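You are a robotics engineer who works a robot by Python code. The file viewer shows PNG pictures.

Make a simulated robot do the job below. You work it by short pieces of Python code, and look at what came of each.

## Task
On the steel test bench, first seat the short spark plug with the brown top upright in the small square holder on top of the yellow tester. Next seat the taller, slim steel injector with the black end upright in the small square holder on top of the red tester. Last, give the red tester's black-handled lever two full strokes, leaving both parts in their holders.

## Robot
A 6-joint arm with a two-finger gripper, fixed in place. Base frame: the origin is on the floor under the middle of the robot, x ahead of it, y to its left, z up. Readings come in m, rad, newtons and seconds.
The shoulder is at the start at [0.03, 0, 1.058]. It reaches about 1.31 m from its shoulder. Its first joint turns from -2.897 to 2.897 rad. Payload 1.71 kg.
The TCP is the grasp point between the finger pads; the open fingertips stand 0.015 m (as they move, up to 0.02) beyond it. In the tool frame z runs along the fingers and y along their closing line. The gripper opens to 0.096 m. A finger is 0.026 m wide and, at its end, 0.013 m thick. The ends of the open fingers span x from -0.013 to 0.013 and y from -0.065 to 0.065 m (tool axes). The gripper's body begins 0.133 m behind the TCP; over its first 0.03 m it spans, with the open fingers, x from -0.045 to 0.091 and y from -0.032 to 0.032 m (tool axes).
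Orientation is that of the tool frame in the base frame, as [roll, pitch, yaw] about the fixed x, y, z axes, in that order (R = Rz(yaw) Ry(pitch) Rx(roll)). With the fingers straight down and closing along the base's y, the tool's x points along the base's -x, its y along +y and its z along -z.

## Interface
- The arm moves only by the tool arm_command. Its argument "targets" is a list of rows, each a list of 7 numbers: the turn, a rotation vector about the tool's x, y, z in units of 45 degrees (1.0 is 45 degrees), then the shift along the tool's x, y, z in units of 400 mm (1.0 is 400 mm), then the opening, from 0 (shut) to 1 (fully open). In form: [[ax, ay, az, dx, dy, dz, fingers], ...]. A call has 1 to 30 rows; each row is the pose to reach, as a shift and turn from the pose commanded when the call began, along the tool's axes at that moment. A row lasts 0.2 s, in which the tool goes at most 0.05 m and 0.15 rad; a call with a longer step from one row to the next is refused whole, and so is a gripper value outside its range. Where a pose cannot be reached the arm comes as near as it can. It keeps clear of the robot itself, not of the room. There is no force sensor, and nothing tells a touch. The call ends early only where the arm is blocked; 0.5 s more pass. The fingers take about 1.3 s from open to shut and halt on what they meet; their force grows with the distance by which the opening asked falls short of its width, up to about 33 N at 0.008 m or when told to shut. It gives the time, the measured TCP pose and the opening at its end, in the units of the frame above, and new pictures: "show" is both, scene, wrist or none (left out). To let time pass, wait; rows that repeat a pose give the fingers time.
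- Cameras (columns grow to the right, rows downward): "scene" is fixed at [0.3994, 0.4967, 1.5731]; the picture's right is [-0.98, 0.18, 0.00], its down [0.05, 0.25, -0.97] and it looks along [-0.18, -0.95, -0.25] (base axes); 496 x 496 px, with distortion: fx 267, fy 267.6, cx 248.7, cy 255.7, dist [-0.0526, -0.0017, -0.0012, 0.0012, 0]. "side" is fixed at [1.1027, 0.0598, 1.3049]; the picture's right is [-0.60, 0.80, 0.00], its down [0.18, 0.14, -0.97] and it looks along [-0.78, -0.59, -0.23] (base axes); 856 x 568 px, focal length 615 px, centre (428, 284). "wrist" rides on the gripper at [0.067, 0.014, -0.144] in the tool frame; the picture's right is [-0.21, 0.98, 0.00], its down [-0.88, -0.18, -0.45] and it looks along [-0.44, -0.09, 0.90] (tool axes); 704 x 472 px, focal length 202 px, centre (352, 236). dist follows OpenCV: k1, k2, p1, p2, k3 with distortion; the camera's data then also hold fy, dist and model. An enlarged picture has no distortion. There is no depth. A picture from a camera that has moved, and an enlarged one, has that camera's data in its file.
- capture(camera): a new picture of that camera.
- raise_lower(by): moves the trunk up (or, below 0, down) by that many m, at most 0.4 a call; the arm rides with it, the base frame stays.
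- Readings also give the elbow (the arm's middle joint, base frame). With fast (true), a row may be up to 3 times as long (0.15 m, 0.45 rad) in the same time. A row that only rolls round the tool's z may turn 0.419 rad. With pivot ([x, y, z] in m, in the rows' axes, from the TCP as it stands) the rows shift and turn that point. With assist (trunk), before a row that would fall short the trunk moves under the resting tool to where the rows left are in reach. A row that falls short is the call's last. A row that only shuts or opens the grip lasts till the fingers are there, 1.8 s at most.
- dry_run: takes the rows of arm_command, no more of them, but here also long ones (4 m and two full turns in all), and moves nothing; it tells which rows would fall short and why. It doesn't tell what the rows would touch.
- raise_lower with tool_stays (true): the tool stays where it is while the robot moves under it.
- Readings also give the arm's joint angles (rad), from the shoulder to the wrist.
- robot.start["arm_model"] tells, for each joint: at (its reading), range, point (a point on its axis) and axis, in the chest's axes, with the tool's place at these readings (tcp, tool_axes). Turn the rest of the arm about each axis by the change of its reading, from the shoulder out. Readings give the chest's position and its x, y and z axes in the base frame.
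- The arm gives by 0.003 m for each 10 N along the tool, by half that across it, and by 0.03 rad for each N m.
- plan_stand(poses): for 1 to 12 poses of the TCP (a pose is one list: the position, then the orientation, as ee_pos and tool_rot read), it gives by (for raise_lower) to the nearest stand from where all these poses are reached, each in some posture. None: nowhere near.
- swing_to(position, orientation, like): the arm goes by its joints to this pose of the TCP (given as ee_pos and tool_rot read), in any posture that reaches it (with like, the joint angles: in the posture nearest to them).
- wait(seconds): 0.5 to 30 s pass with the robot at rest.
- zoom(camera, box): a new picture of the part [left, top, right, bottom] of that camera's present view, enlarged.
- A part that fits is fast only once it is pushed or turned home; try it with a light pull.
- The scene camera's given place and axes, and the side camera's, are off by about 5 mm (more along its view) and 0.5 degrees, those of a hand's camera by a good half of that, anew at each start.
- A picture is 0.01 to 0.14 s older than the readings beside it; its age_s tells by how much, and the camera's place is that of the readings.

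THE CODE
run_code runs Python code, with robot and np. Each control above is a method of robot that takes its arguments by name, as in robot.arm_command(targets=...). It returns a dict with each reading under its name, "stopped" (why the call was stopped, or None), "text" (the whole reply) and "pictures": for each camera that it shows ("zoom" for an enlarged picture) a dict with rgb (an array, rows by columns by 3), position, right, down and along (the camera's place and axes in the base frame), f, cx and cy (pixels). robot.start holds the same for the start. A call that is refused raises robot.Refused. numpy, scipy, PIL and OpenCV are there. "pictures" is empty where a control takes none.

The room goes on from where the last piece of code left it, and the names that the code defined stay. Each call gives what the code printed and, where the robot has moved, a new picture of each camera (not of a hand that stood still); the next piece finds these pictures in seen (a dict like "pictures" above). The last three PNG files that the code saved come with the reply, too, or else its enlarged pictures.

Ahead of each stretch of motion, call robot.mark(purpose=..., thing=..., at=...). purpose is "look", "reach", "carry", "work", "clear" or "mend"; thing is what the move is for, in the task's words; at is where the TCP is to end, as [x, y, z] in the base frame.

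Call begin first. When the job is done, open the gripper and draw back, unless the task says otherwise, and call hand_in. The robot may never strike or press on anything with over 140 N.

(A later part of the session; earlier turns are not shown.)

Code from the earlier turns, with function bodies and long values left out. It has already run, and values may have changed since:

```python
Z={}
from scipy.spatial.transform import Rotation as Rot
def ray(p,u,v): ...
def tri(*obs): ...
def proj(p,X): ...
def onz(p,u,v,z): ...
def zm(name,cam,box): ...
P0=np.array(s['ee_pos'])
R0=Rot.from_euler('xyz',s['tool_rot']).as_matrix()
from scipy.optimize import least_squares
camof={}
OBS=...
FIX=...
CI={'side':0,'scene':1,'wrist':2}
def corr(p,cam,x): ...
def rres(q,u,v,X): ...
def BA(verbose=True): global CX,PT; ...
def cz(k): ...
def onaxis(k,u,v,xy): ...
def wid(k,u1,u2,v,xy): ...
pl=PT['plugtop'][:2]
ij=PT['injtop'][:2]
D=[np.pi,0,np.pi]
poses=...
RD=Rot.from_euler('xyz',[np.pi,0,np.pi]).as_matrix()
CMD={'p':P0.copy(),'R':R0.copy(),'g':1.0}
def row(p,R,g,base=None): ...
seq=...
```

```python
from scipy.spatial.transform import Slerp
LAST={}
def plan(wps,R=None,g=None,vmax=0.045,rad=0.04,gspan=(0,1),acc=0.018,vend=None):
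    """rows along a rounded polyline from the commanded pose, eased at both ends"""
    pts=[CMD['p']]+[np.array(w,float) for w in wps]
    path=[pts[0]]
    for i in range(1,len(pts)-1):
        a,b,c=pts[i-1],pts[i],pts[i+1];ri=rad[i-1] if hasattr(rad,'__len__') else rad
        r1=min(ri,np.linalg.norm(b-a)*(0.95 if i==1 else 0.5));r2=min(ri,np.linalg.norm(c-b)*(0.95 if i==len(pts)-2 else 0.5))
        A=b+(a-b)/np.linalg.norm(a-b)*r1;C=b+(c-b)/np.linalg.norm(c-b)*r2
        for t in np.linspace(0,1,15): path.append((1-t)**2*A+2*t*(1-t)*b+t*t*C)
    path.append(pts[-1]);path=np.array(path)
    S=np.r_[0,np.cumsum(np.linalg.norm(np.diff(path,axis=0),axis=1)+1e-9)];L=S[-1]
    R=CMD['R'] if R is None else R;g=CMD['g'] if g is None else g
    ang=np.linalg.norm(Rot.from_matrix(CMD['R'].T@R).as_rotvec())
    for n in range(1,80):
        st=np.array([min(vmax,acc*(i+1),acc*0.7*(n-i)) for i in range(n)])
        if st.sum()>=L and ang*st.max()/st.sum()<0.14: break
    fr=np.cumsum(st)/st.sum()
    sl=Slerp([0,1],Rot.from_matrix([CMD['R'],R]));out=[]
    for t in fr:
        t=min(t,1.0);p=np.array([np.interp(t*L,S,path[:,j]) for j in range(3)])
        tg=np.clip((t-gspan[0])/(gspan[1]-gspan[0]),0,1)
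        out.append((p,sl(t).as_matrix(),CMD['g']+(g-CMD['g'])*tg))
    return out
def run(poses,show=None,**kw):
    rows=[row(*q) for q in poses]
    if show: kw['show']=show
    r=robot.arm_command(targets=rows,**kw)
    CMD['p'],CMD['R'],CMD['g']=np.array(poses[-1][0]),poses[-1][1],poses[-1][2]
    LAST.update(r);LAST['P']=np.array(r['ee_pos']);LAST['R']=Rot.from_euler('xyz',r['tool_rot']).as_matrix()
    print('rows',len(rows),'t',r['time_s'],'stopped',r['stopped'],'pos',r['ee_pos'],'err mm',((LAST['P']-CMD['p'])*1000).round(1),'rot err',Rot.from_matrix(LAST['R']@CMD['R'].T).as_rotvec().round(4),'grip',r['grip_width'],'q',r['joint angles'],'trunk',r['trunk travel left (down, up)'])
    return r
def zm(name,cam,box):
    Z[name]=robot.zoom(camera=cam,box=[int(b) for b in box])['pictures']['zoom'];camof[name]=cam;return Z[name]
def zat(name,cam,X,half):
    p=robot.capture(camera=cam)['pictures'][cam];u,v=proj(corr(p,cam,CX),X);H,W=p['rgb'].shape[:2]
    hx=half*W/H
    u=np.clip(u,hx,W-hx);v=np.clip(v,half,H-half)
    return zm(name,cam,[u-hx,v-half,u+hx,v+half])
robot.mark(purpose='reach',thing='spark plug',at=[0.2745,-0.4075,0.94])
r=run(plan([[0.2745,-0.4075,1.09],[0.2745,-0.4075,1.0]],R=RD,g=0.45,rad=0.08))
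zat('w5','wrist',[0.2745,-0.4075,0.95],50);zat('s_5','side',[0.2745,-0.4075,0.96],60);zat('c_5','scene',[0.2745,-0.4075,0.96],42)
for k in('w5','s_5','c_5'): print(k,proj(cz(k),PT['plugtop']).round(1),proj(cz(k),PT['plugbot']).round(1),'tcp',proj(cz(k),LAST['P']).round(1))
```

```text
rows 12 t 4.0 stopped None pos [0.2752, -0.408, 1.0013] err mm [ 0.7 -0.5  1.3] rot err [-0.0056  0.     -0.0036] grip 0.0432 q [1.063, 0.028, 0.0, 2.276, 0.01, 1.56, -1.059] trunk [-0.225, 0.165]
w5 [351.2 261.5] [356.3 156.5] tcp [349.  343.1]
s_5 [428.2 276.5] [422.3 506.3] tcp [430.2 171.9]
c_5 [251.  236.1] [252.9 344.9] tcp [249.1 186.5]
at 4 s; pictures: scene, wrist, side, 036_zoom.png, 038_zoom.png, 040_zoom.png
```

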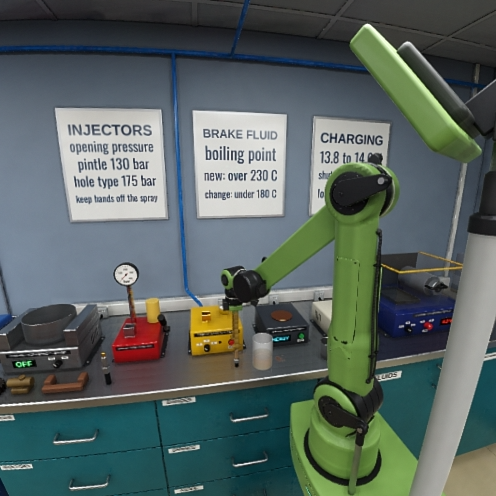

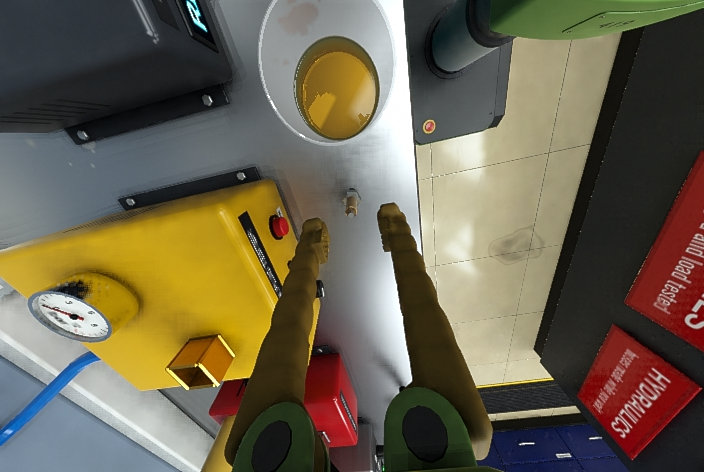

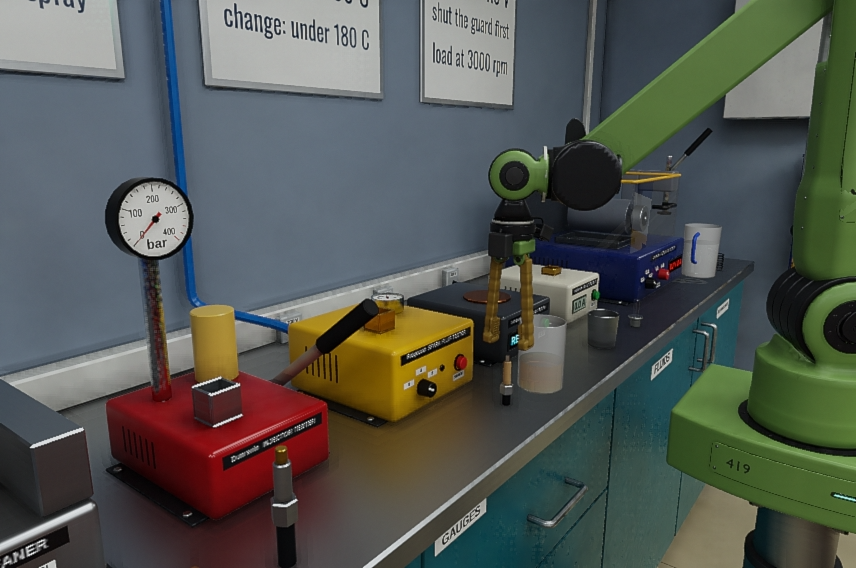

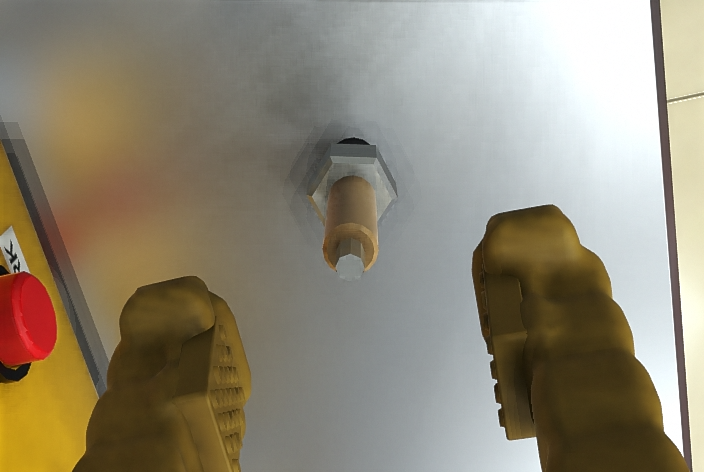

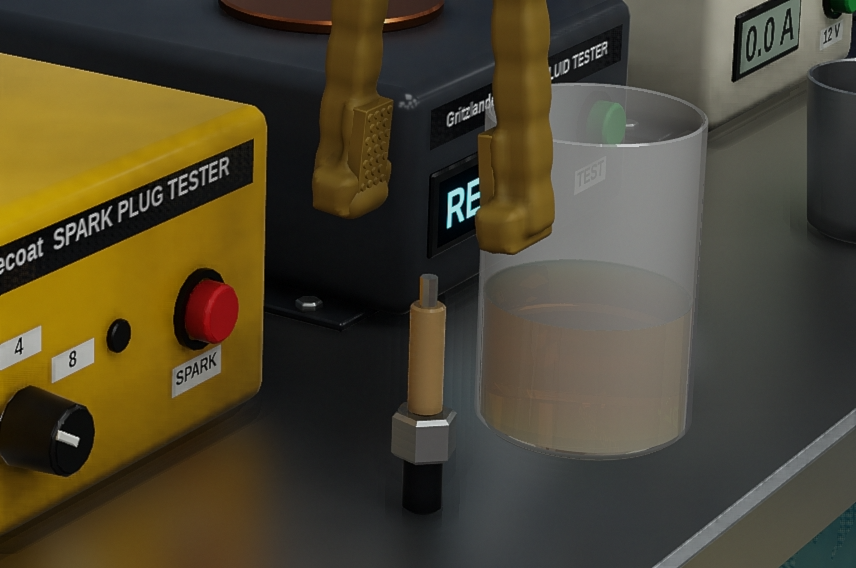

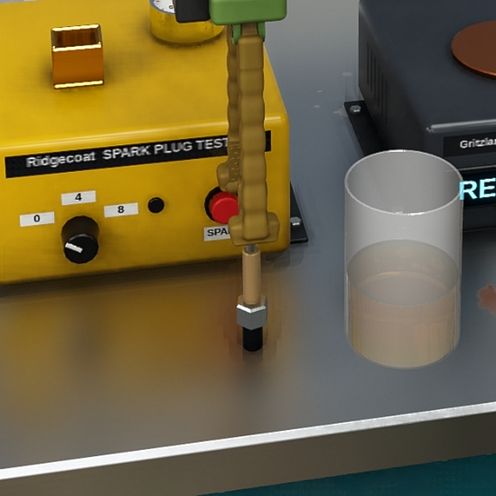

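```python
zm('w6','wrist',[141,322,260,402]);zm('w7','wrist',[110,150,290,250]);zm('w8','wrist',[20,270,140,350])
for k,ns in(('w6',['y++','y-+','y--','y+-','yb-+']),('w7',['scr6']),('w8',['ygauge'])):
    for n in ns: print(k,n,proj(cz(k),PT[n]).round(1))
P5,R5=LAST['P'].copy(),LAST['R'].copy()
for k in('s_5','c_5'):
    for y in(-0.029,0.029): print(k,y,proj(cz(k),P5+R5@[0,y,0.017]).round(1))
```

```text
w6 y++ [463.4 371.3]
w6 y-+ [349.2 240.1]
w6 y-- [149.9 260.3]
w6 y+- [276.3 391.8]
w6 yb-+ [472.1  61. ]
w7 scr6 [514.9 134.9]
w8 ygauge [324.3 262.8]
s_5 -0.029 [355.4 202.4]
s_5 0.029 [503.7 237.2]
c_5 -0.029 [243.6 185.1]
c_5 0.029 [255.6 234. ]
at 4 s; pictures: 042_zoom.png, 043_zoom.png, 044_zoom.png
```

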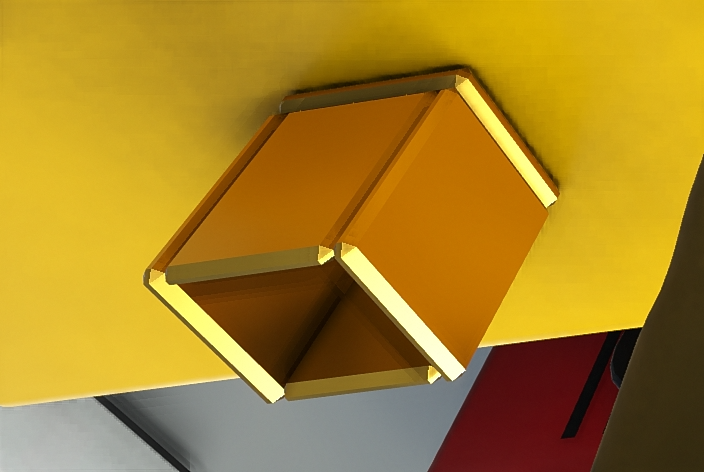

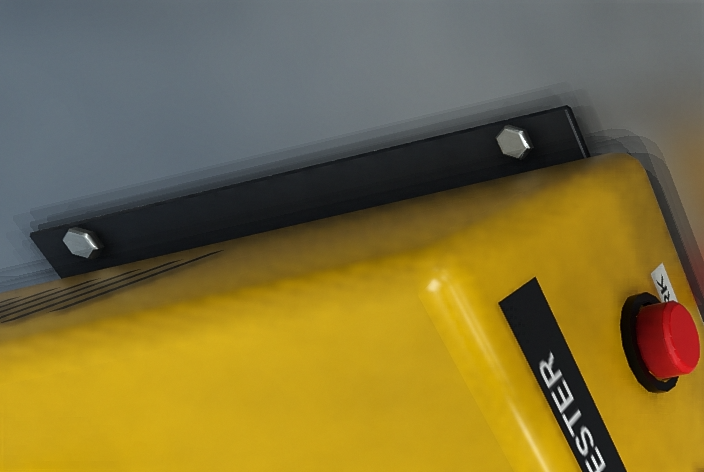

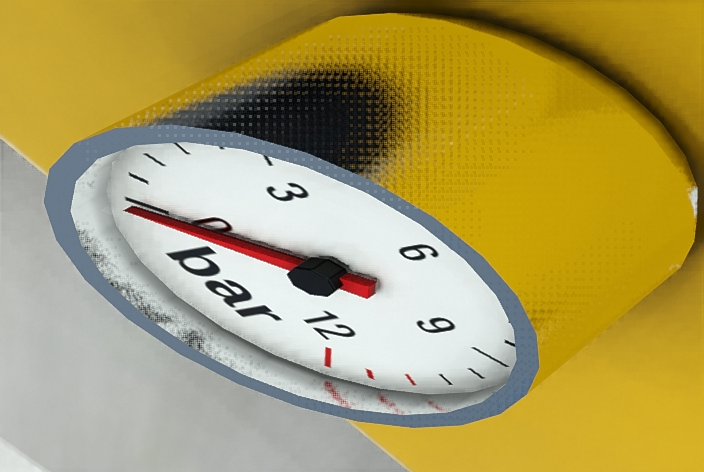

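```python
OBS['plugtop'].append(('w5',349,266))
OBS['y++'].append(('w6',458,378));OBS['y-+'].append(('w6',345,245));OBS['y--'].append(('w6',145,273));OBS['y+-'].append(('w6',276,403));OBS['yb-+'].append(('w6',468,67));OBS['yb++'].append(('w6',560,192))
OBS['scr6'].append(('w7',512,143));OBS['ygauge'].append(('w8',314,280))
OBS['scr7']=[('w7',80,243),('w1',169,50)]
FIX+= [('s_5',351,207,P5+R5@[0,-0.030,0.017],0.001),('s_5',514,240,P5+R5@[0,0.030,0.017],0.001),('c_5',254,238,P5+R5@[0,0.030,0.017],0.001)]
BA()
for h in 'ry': print(h,np.mean([PT[h+a] for a in('++','-+','--','+-')],0).round(4))
```

```text
cost 19.214838608490577
[[-0.002  -0.0005  0.0022 -0.0032 -0.0005 -0.0009]
 [ 0.0038  0.0013  0.0032  0.0015  0.0041  0.0046]
 [-0.0016 -0.0019 -0.0026 -0.0031 -0.0015  0.0006]]
r++ [ 0.7213 -0.5502  1.0143] sd [0.0015 0.002  0.0014] [0.2, 0.3, 0.3]
r-+ [ 0.6809 -0.5498  1.0136] sd [0.0015 0.002  0.0014] [0.5, 0.8, 0.4]
r-- [ 0.6807 -0.5894  1.0132] sd [0.0015 0.002  0.0014] [0.2, 0.3, 0.2]
r+- [ 0.721  -0.5901  1.0135] sd [0.0016 0.0021 0.0015] [0.4, 1.0, 0.4]
y++ [ 0.3989 -0.5718  1.0337] sd [0.0013 0.0016 0.0011] [0.6, 0.8, 0.7, 0.1]
y-+ [ 0.3624 -0.5719  1.033 ] sd [0.0013 0.0016 0.0011] [0.8, 0.6, 0.5, 0.2]
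y-- [ 0.3623 -0.6077  1.0328] sd [0.0014 0.0017 0.0011] [1.1, 0.2, 0.1]
y+- [ 0.3997 -0.6075  1.0333] sd [0.0014 0.0017 0.0011] [0.2, 0.6, 0.3]
rb++ [ 0.7219 -0.5499  0.9715] sd [0.0016 0.0023 0.0016] [0.0, 0.0]
rb-+ [ 0.6816 -0.5491  0.9716] sd [0.0016 0.0019 0.0016] [0.5, 1.2, 1.6]
yb++ [ 0.3993 -0.5718  1.0008] sd [0.0013 0.0016 0.0011] [0.1, 0.3, 0.1]
yb-+ [ 0.3629 -0.5719  1.0005] sd [0.0013 0.0016 0.0011] [0.3, 0.5, 0.8, 0.1]
plugtop [ 0.2738 -0.4092  0.9645] sd [0.0012 0.0014 0.001 ] [0.1, 0.3, 0.3, 0.2]
plugbot [ 0.274  -0.4088  0.88  ] sd [0.0015 0.0018 0.0013] [0.0, 0.0]
injtop [ 0.7511 -0.3898  1.0101] sd [0.0015 0.0019 0.0014] [0.2, 0.5, 0.3]
injbot [ 0.7523 -0.3892  0.8808] sd [0.0016 0.0021 0.0018] [0.1, 0.2]
gauge [ 0.7106 -0.6526  1.2104] sd [0.0017 0.0025 0.0015] [0.1, 0.1]
ygauge [ 0.2908 -0.6501  1.0274] sd [0.0014 0.0018 0.0011] [0.2, 0.9, 0.1]
levtip [ 0.5513 -0.4505  1.0996] sd [0.0013 0.0017 0.0012] [0.3, 0.5, 0.1]
scr1 [ 0.5726 -0.5402  0.8859] sd [0.0016 0.0018 0.0016] [0.3, 0.3, 0.5]
scr2 [ 0.5722 -0.7012  0.885 ] sd [0.0019 0.0021 0.002 ] [0.6, 0.3]
scr5 [ 0.4602 -0.5395  0.8869] sd [0.0015 0.002  0.0015] [0.1, 0.1]
scr6 [ 0.2217 -0.5402  0.8865] sd [0.0014 0.0017 0.0015] [1.1, 0.3, 0.5]
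scr7 [ 0.2217 -0.7006  0.8862] sd [0.0015 0.0019 0.0014] [0.2, 0.5]
r [ 0.701  -0.5699  1.0137]
y [ 0.3808 -0.5897  1.0332]
at 4 s; pictures: none, as the robot has not moved
```

```python
ps=plan([[0.2735,-0.4087,0.938]],g=0.33,vmax=0.025)
ps.append((ps[-1][0],RD,0.33));ps.append((ps[-1][0],RD,0.0))
r=run(ps)
zat('w9','wrist',[0.274,-0.409,0.92],50);zat('s_9','side',[0.274,-0.409,0.93],48);zat('c_9','scene',[0.274,-0.409,0.93],42)
P9,R9=LAST['P'].copy(),LAST['R'].copy()
```

```text
rows 6 t 6.3 stopped None pos [0.274, -0.4096, 0.9392] err mm [ 0.5 -0.9  1.2] rot err [-0.0006 -0.007  -0.0046] grip 0.0117 q [1.068, 0.148, 0.0, 2.452, 0.019, 1.559, -1.065] trunk [-0.225, 0.165]
at 6 s; pictures: scene, wrist, side, 047_zoom.png, 049_zoom.png, 051_zoom.png
```

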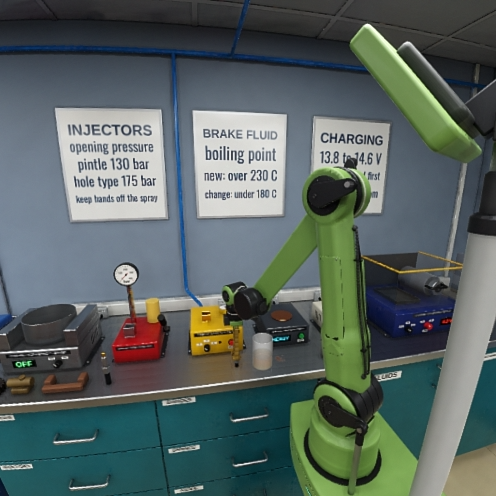

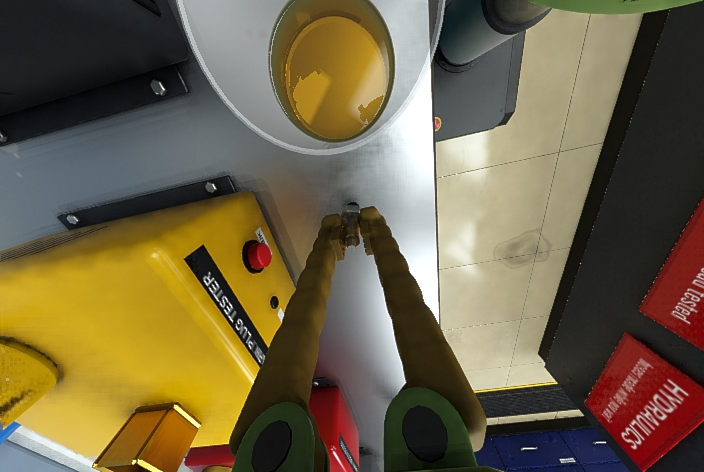

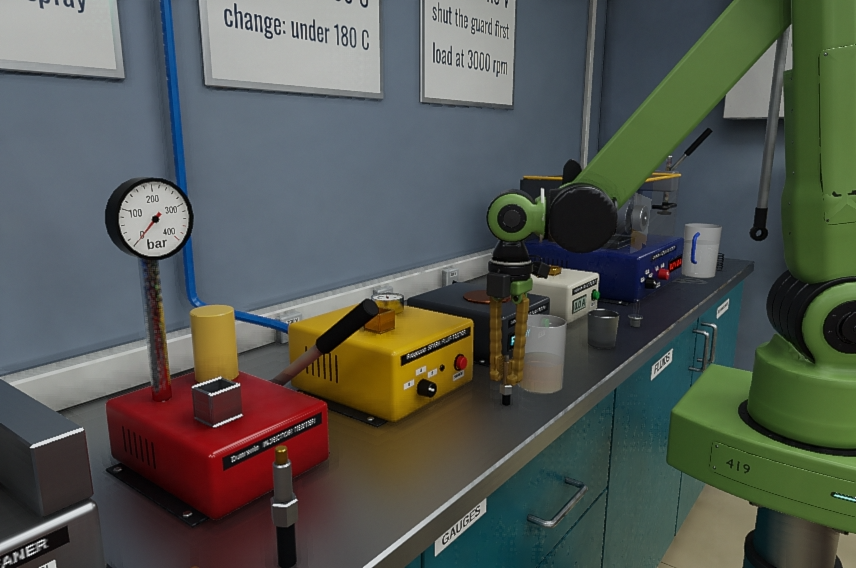

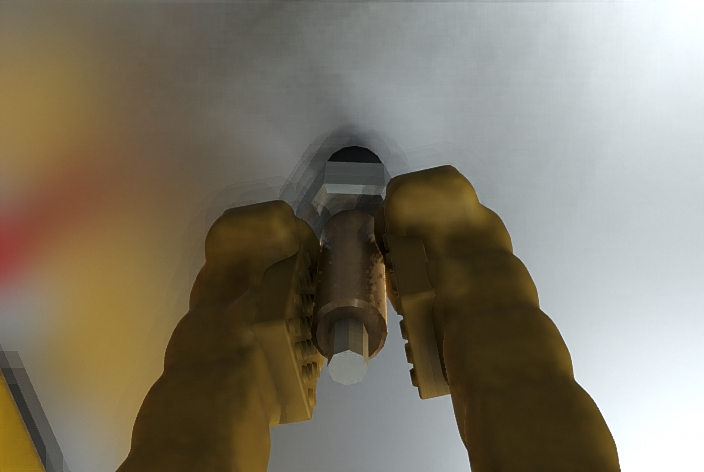

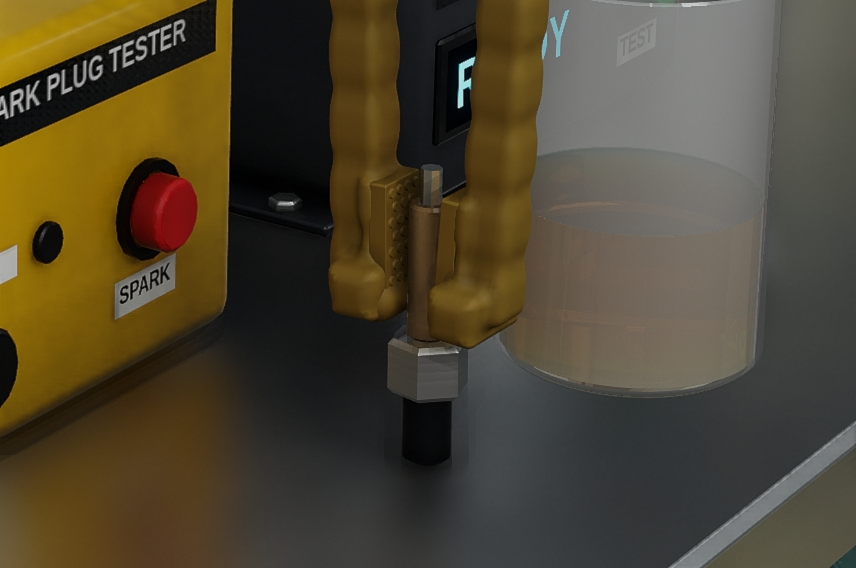

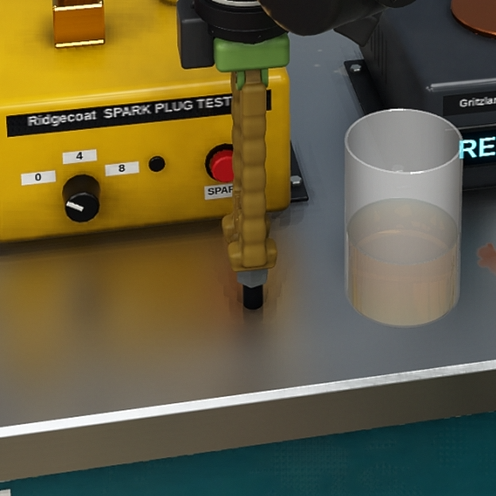

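```python
for k in('w9','s_9','c_9'): print(k,proj(cz(k),PT['plugtop']).round(1),proj(cz(k),PT['plugbot']).round(1))
robot.mark(purpose='carry',thing='spark plug',at=[0.381,-0.590,1.062])
r=run(plan([[0.2735,-0.4087,1.125],[0.3805,-0.5892,1.125],[0.3805,-0.5892,1.102]],rad=[0.12,0.03]))
H=[0.381,-0.590,1.045]
zat('w10','wrist',H,45);zat('s_10','side',[0.381,-0.590,1.065],52);zat('c_10','scene',[0.381,-0.590,1.06],42)
P10,R10=LAST['P'].copy(),LAST['R'].copy()
for k in('w10','s_10','c_10'): print(k,'bot',proj(cz(k),P10+R10@[0,0,0.0592]).round(1),'top',proj(cz(k),P10+R10@[0,0,-0.0255]).round(1),[(n,proj(cz(k),PT[n]).round(1)) for n in['y++','y-+','y--','y+-']])
```

```text
w9 [353.6 358.8] [355.  169.4]
s_9 [434.9 168.1] [426.7 455. ]
c_9 [251.4 194.9] [253.1 303.1]
rows 11 t 9.0 stopped None pos [0.378, -0.5877, 1.1044] err mm [-2.5  1.5  2.4] rot err [-0.0006 -0.007  -0.0026] grip 0.0117 q [1.066, 0.293, 0.0, 1.958, 0.019, 1.559, -1.061] trunk [-0.225, 0.165]
w10 bot [363.9 226.1] top [367.3 441.8] [('y++', array([454.1, 280.1])), ('y-+', array([422.9, 117.6])), ('y--', array([253.4, 153.3])), ('y+-', array([296.9, 314.3]))]
s_10 bot [443.9 350.2] top [440.5  69.6] [('y++', array([439. , 411.6])), ('y-+', array([519.8, 386.8])), ('y--', array([430.5, 368.2])), ('y+-', array([347.2, 393. ]))]
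c_10 bot [259.4 267.8] top [255.2 162.4] [('y++', array([232.9, 294. ])), ('y-+', array([282.6, 290.3])), ('y--', array([280.4, 269.2])), ('y+-', array([230.9, 273. ]))]
at 9 s; pictures: scene, wrist, side, 055_zoom.png, 057_zoom.png, 059_zoom.png
```

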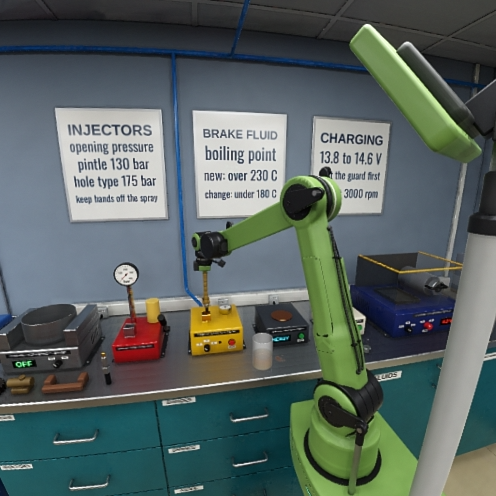

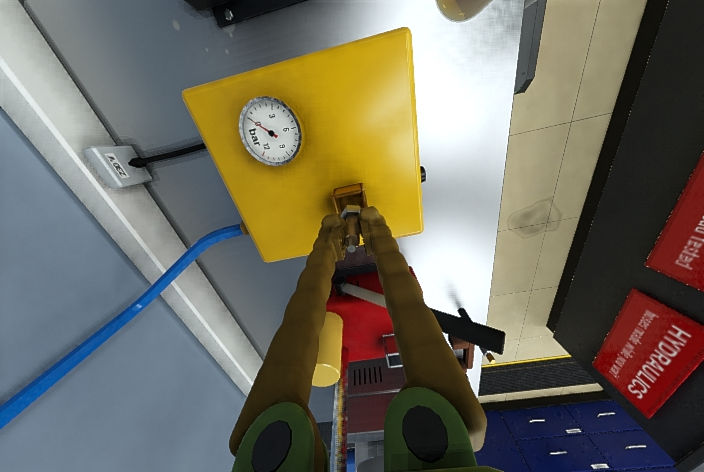

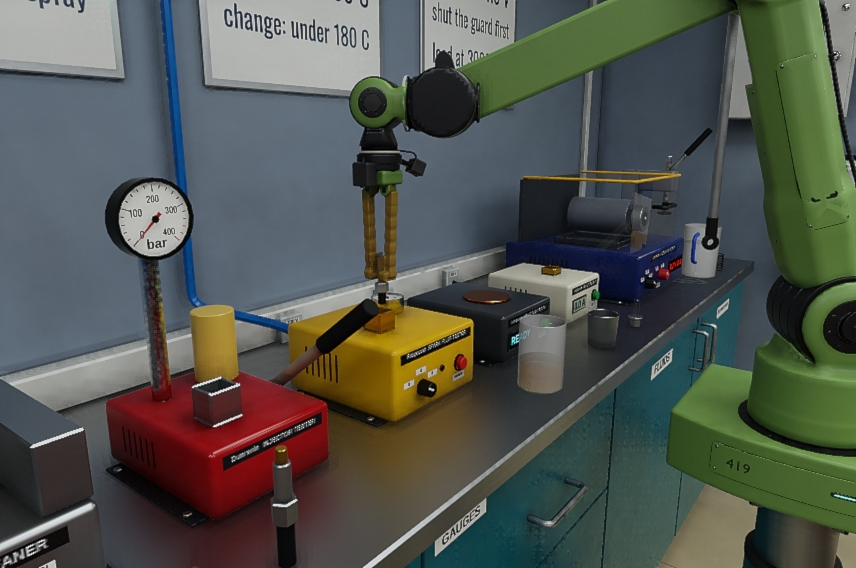

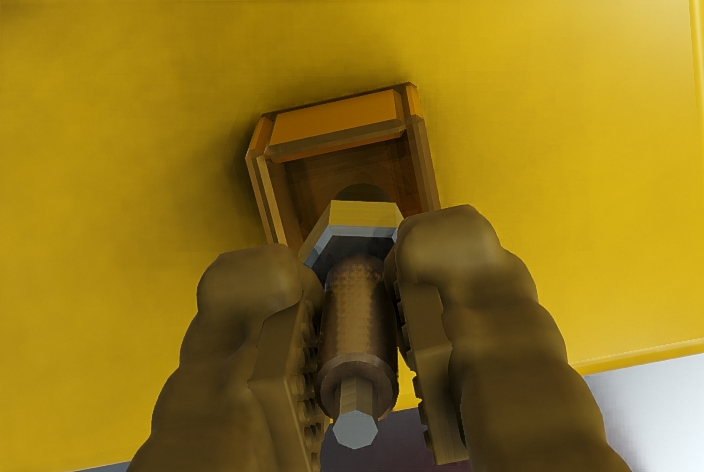

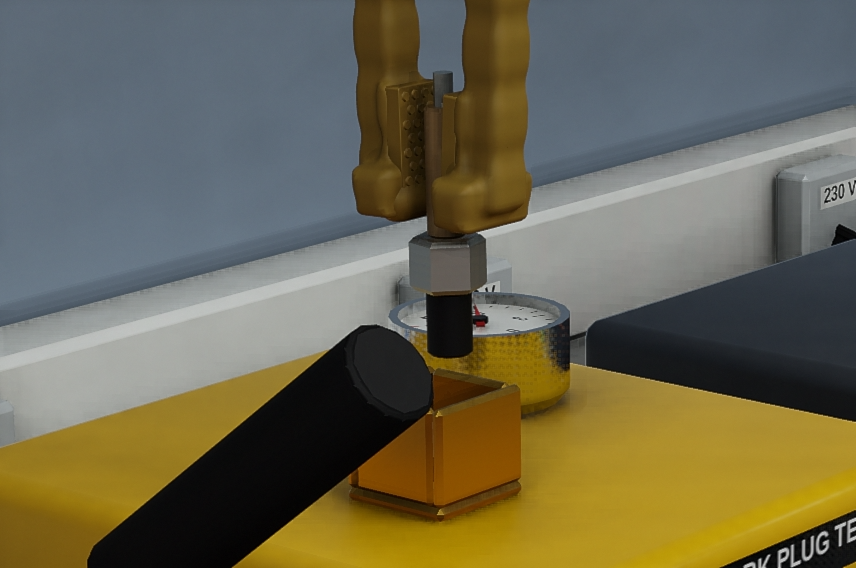

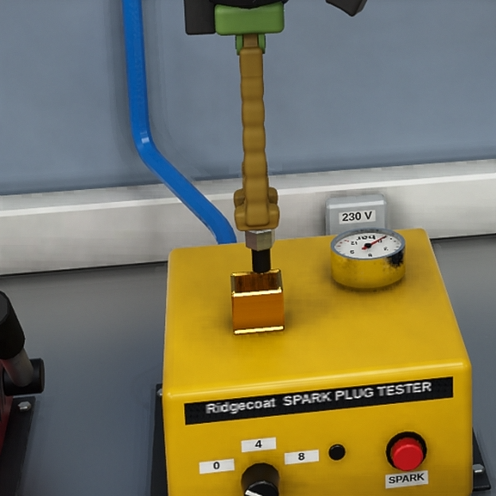

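```python
b,e=tri((cz('s_10'),450,353),(cz('c_10'),262,269));t,e2=tri((cz('s_10'),443,72),(cz('w10'),355,430))
print(b,e,t,e2,'in tool',(R10.T@(b-P10)).round(4),(R10.T@(t-P10)).round(4))
print('w10 corners on rim',onz(cz('w10'),421,119,1.033).round(4),onz(cz('w10'),248,155,1.033).round(4),PT['y-+'],PT['y--'])
print('hex',tri((cz('s_10'),448,289),(cz('c_10'),260,246)))
t9=tri((cz('s_9'),432,168),(cz('w9'),348,366));b9=tri((cz('s_9'),426,456),(cz('c_9'),253,303));print(t9,b9,P9)
```

```text
[ 0.3766 -0.5871  1.0442] [0.0002, 0.0002] [ 0.3761 -0.5888  1.1289] [0.0003, 0.0003] in tool [0.0018 0.0006 0.0602] [ 0.0017 -0.0011 -0.0245]
w10 corners on rim [ 0.3626 -0.5723  1.033 ] [ 0.3624 -0.6088  1.033 ] [ 0.36242363 -0.57190129  1.03300014] [ 0.36231292 -0.60766827  1.03281008]
hex (array([ 0.3773, -0.5867,  1.0637]), [0.0002, 0.0002])
(array([ 0.2746, -0.41  ,  0.9647]), [0.0002, 0.0002]) (array([ 0.274 , -0.4091,  0.8797]), [0.0001, 0.0001]) [ 0.274  -0.4096  0.9392]
at 9 s; pictures: none, as the robot has not moved
```

```python
c=CMD['p']+[0.0040,-0.0022,0]
ps=[(c+[0,0,dz],RD,0.0) for dz in(-0.005,-0.015,-0.026,-0.034,-0.039,-0.0418)]
r=run(ps)
zat('w11','wrist',[0.381,-0.590,1.033],45);zat('s_11','side',[0.381,-0.590,1.045],48);zat('c_11','scene',[0.381,-0.590,1.04],42)
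P11,R11=LAST['P'].copy(),LAST['R'].copy()
```

```text
rows 6 t 10.5 stopped None pos [0.384, -0.5901, 1.0634] err mm [-0.5  1.3  3.2] rot err [-0.0026 -0.005  -0.0026] grip 0.0117 q [1.058, 0.337, 0.0, 2.039, 0.017, 1.559, -1.054] trunk [-0.225, 0.165]
at 11 s; pictures: scene, wrist, side, 063_zoom.png, 065_zoom.png, 067_zoom.png
```

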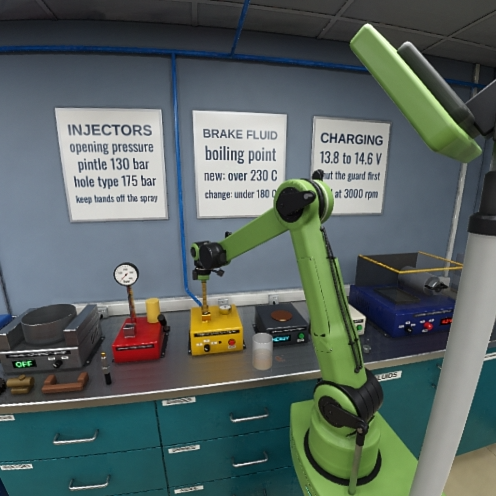

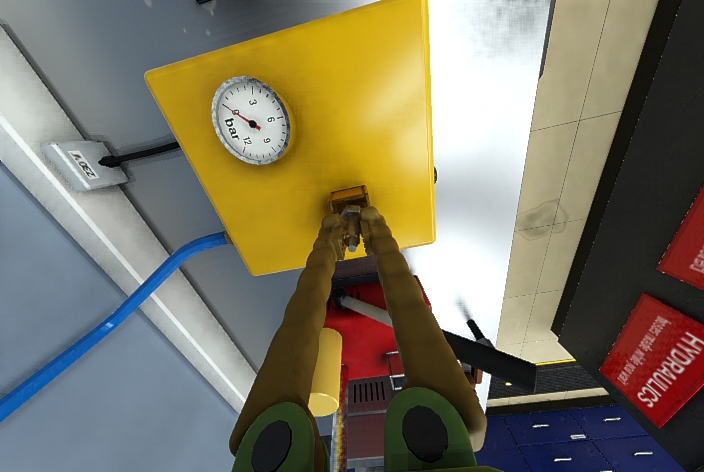

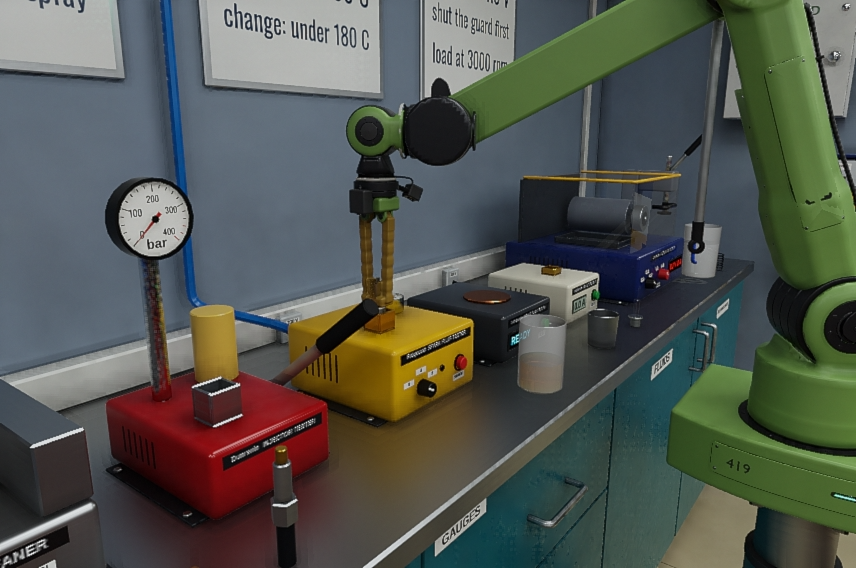

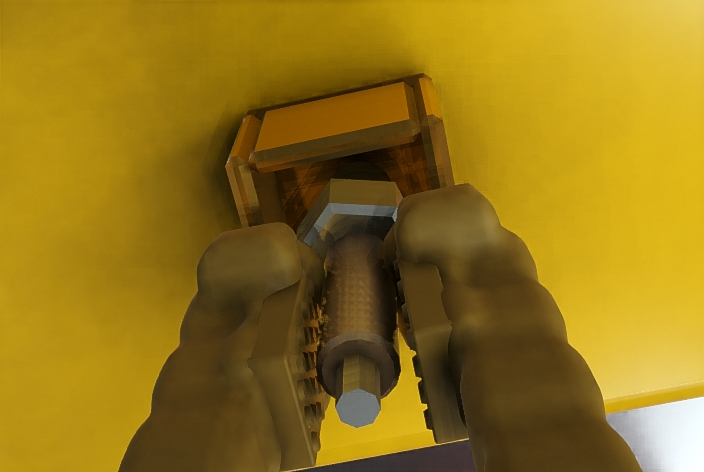

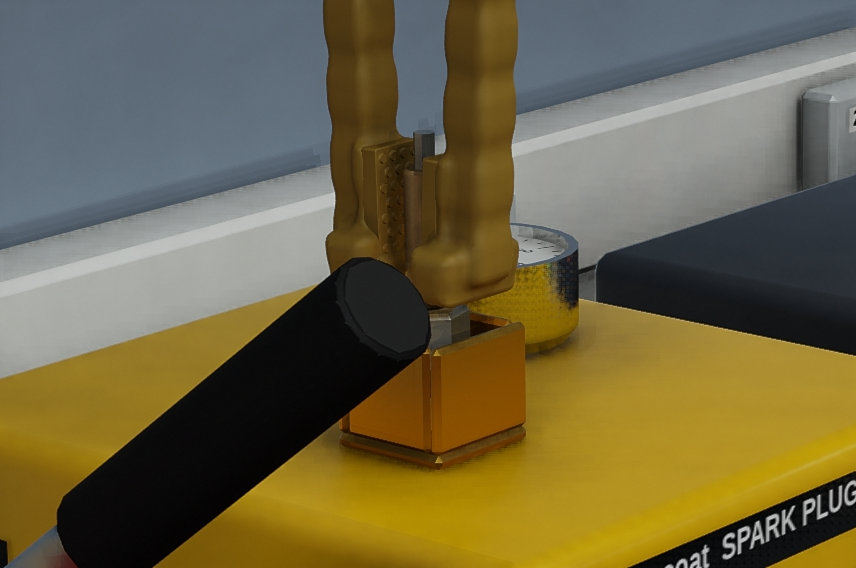

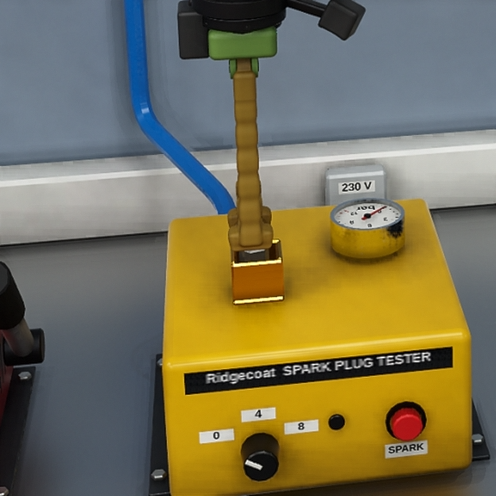

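```python
t,e2=tri((cz('s_11'),424,133),(cz('w11'),358,409));print(t,e2,(R11.T@(t-P11)).round(4))
print('floor top seen from side', onaxis('s_yh',430,452,PT['y++'][:2]).round(4), 'base',onaxis('s_yh',430,473,PT['y++'][:2]).round(4),'rim',onaxis('s_yh',425,299,PT['y++'][:2]).round(4))
```

```text
[ 0.3832 -0.5894  1.0887] [0.0002, 0.0002] [ 0.0007  0.0006 -0.0253]
floor top seen from side [ 0.399  -0.572   1.0048] base [ 0.399  -0.572   1.0007] rim [ 0.3993 -0.5723  1.0339]
at 11 s; pictures: none, as the robot has not moved
```

```python
robot.mark(purpose='clear',thing='spark plug',at=[0.384,-0.590,1.125])
p=CMD['p'].copy()
ps=[(p,RD,0.22),(p,RD,0.42)]+[(p+[0,0,dz],RD,0.45) for dz in(0.012,0.036,0.062)]
r=run(ps)
zat('w12','wrist',[0.381,-0.590,1.05],45);zat('s_12','side',[0.381,-0.590,1.055],48);zat('c_12','scene',[0.381,-0.590,1.05],42)
```

```text
rows 5 t 13.0 stopped None pos [0.3819, -0.5915, 1.1241] err mm [-2.6 -0.1  1.9] rot err [-0.0026  0.     -0.0036] grip 0.0437 q [1.061, 0.29, 0.0, 1.913, 0.014, 1.56, -1.058] trunk [-0.225, 0.165]
at 13 s; pictures: scene, wrist, side, 071_zoom.png, 073_zoom.png, 075_zoom.png
```

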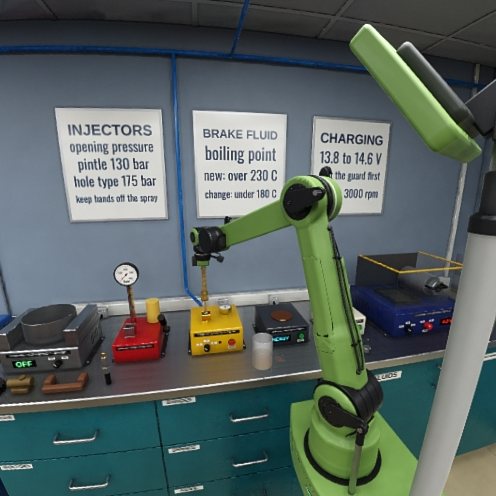

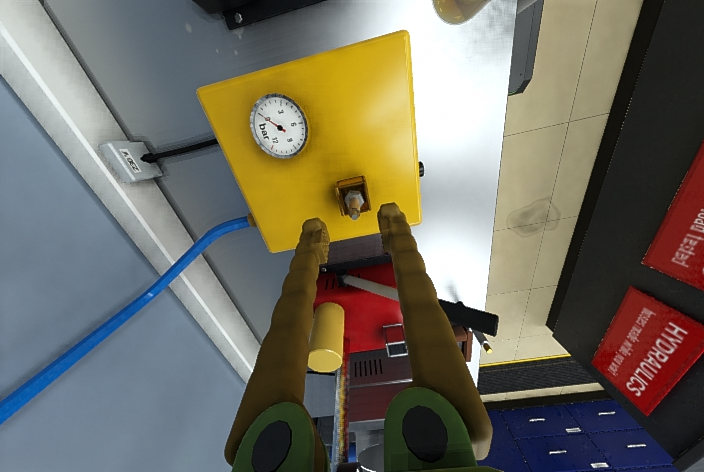

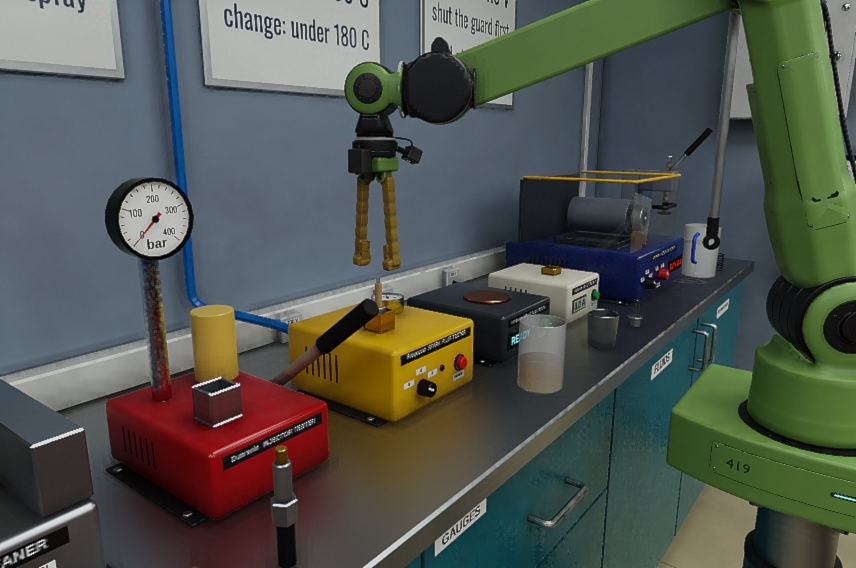

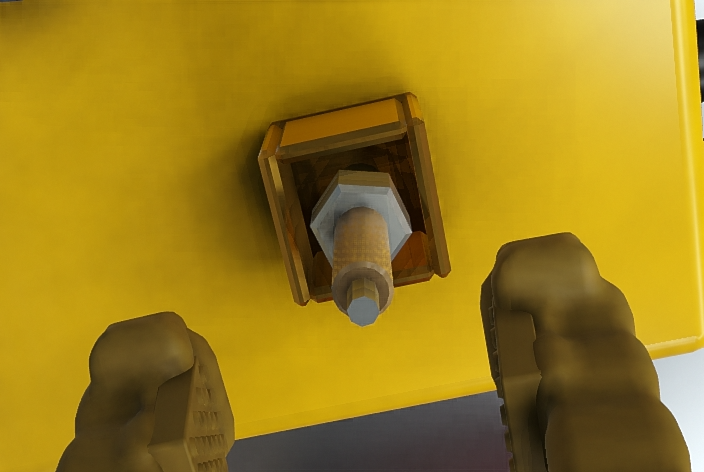

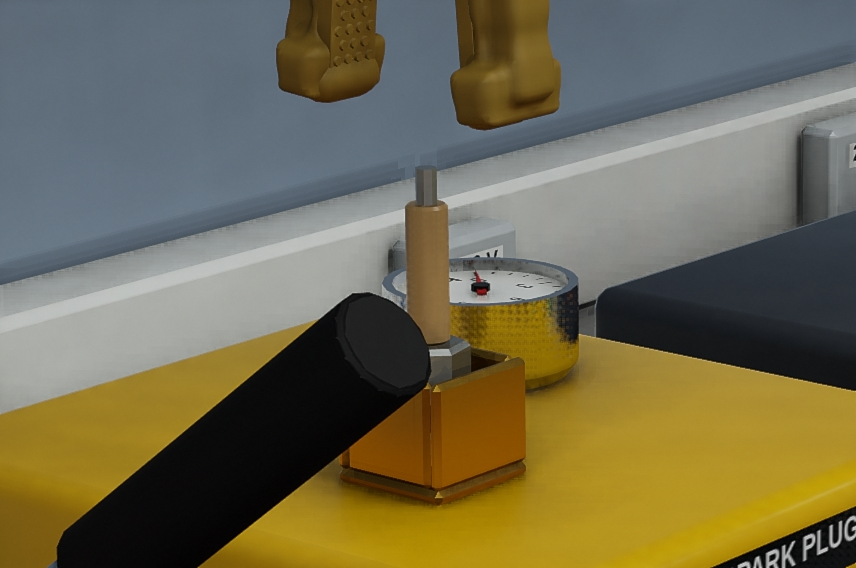

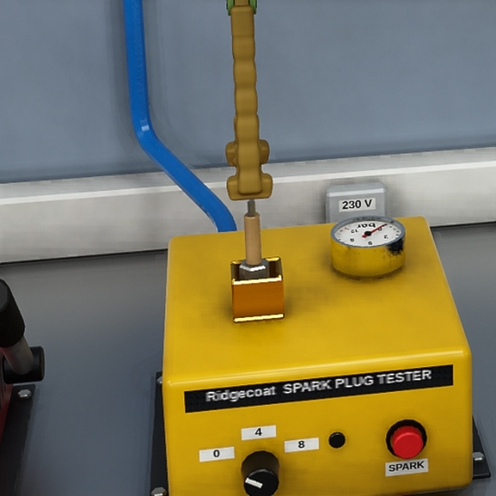

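```python
zm('w13','wrist',[300,250,420,330]);zm('w14','wrist',[410,290,530,370])
print([(n,proj(cz('w14'),PT[n]).round(1)) for n in['levtip','injtop']])
robot.mark(purpose='reach',thing='injector',at=[0.7515,-0.3895,0.977])
ps=plan([[0.40,-0.582,1.165],[0.62,-0.46,1.17],[0.7525,-0.3895,1.12],[0.7525,-0.3895,1.045]],g=0.48,rad=[0.04,0.08,0.06])
r=run(ps)
zat('w15','wrist',[0.7515,-0.3895,0.99],50)
P15,R15=LAST['P'].copy(),LAST['R'].copy()
for k in('w15',): print(k,proj(cz(k),PT['injtop']).round(1),proj(cz(k),PT['injbot']).round(1))
```

```text
[('levtip', array([501.2, 208.1])), ('injtop', array([462.2, 357.1]))]
rows 14 t 17.1 stopped None pos [0.7507, -0.3876, 1.0481] err mm [-1.8  1.9  3.1] rot err [-0.0046 -0.001   0.0016] grip 0.0456 q [0.504, 0.571, 0.0, 1.939, 0.005, 1.553, -0.508] trunk [-0.225, 0.165]
w15 [352.2 268.2] [357.3 126.1]
at 17 s; pictures: scene, wrist, side, 077_zoom.png, 078_zoom.png, 081_zoom.png
```

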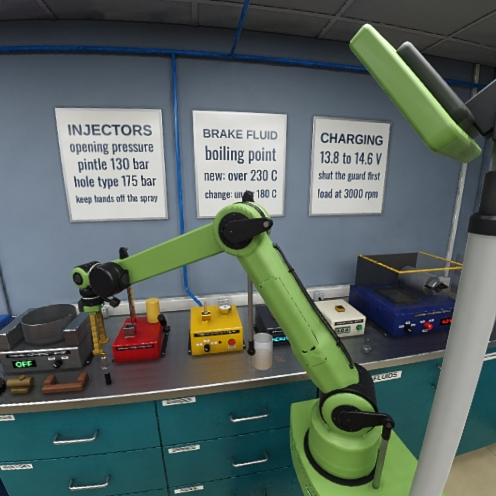

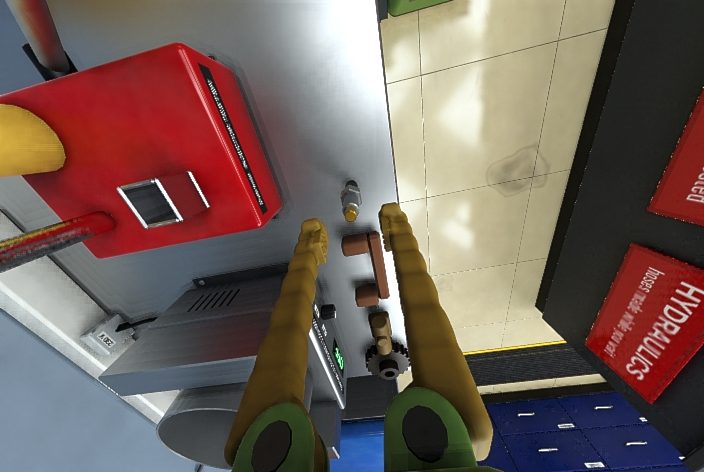

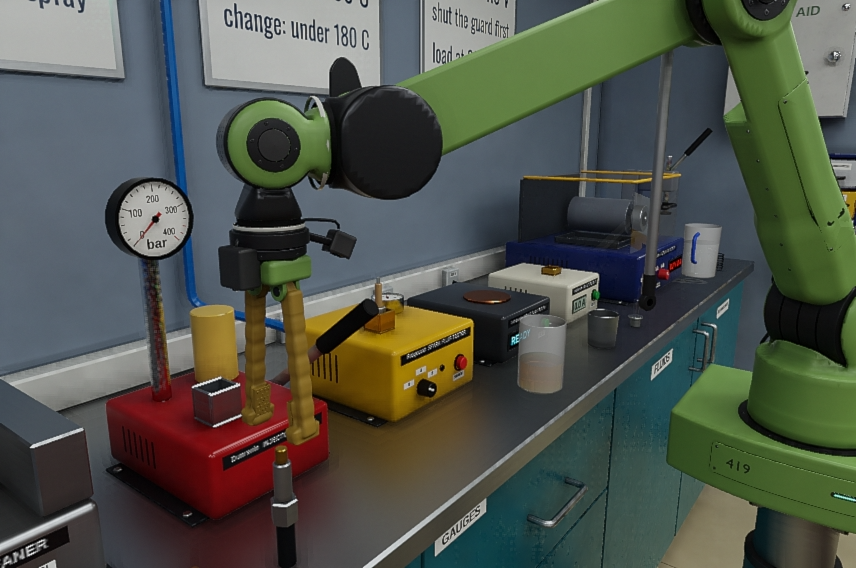

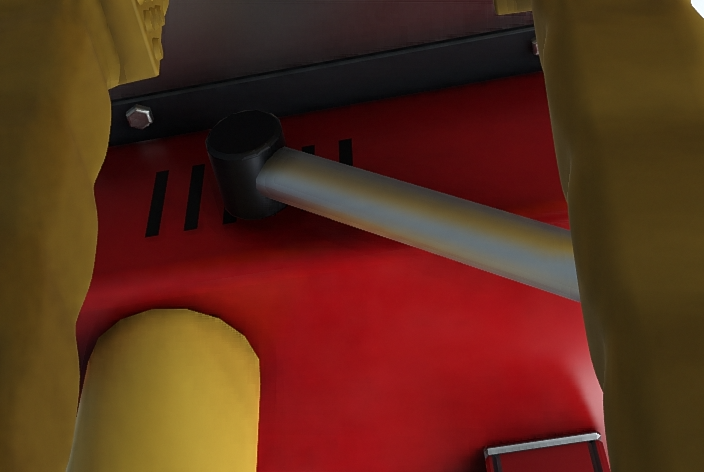

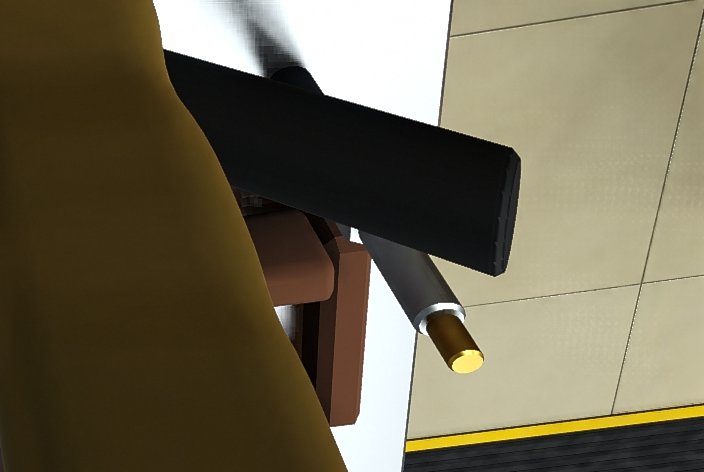

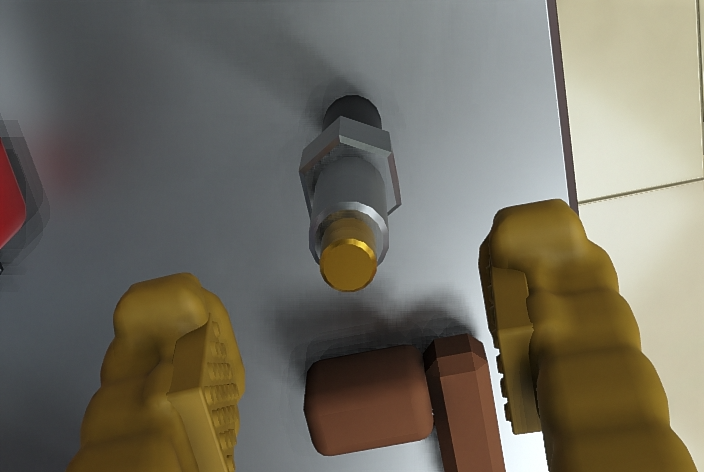

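```python
zm('w16','wrist',[105,160,224,240]);zat('s_15','side',[0.7515,-0.3895,1.0],75)
print([(n,proj(cz('w16'),PT[n]).round(1)) for n in['r++','r-+','r--','r+-','rb++','rb-+']])
for y in(-0.031,0.031): print(y,proj(cz('s_15'),P15+R15@[0,y,0.017]).round(1))
print('scr2',proj(cz('w13'),PT['scr2']))
```

```text
[('r++', array([452.7, 363.2])), ('r-+', array([301.9, 114.1])), ('r--', array([ 72.1, 165.7])), ('r+-', array([239.6, 404.3])), ('rb++', array([622.2, 280.2])), ('rb-+', array([511. ,  69.9]))]
-0.031 [352.8 144.2]
0.031 [512.2 212.3]
scr2 [135.8301787 111.2807377]
at 17 s; pictures: 083_zoom.png, 085_zoom.png
```

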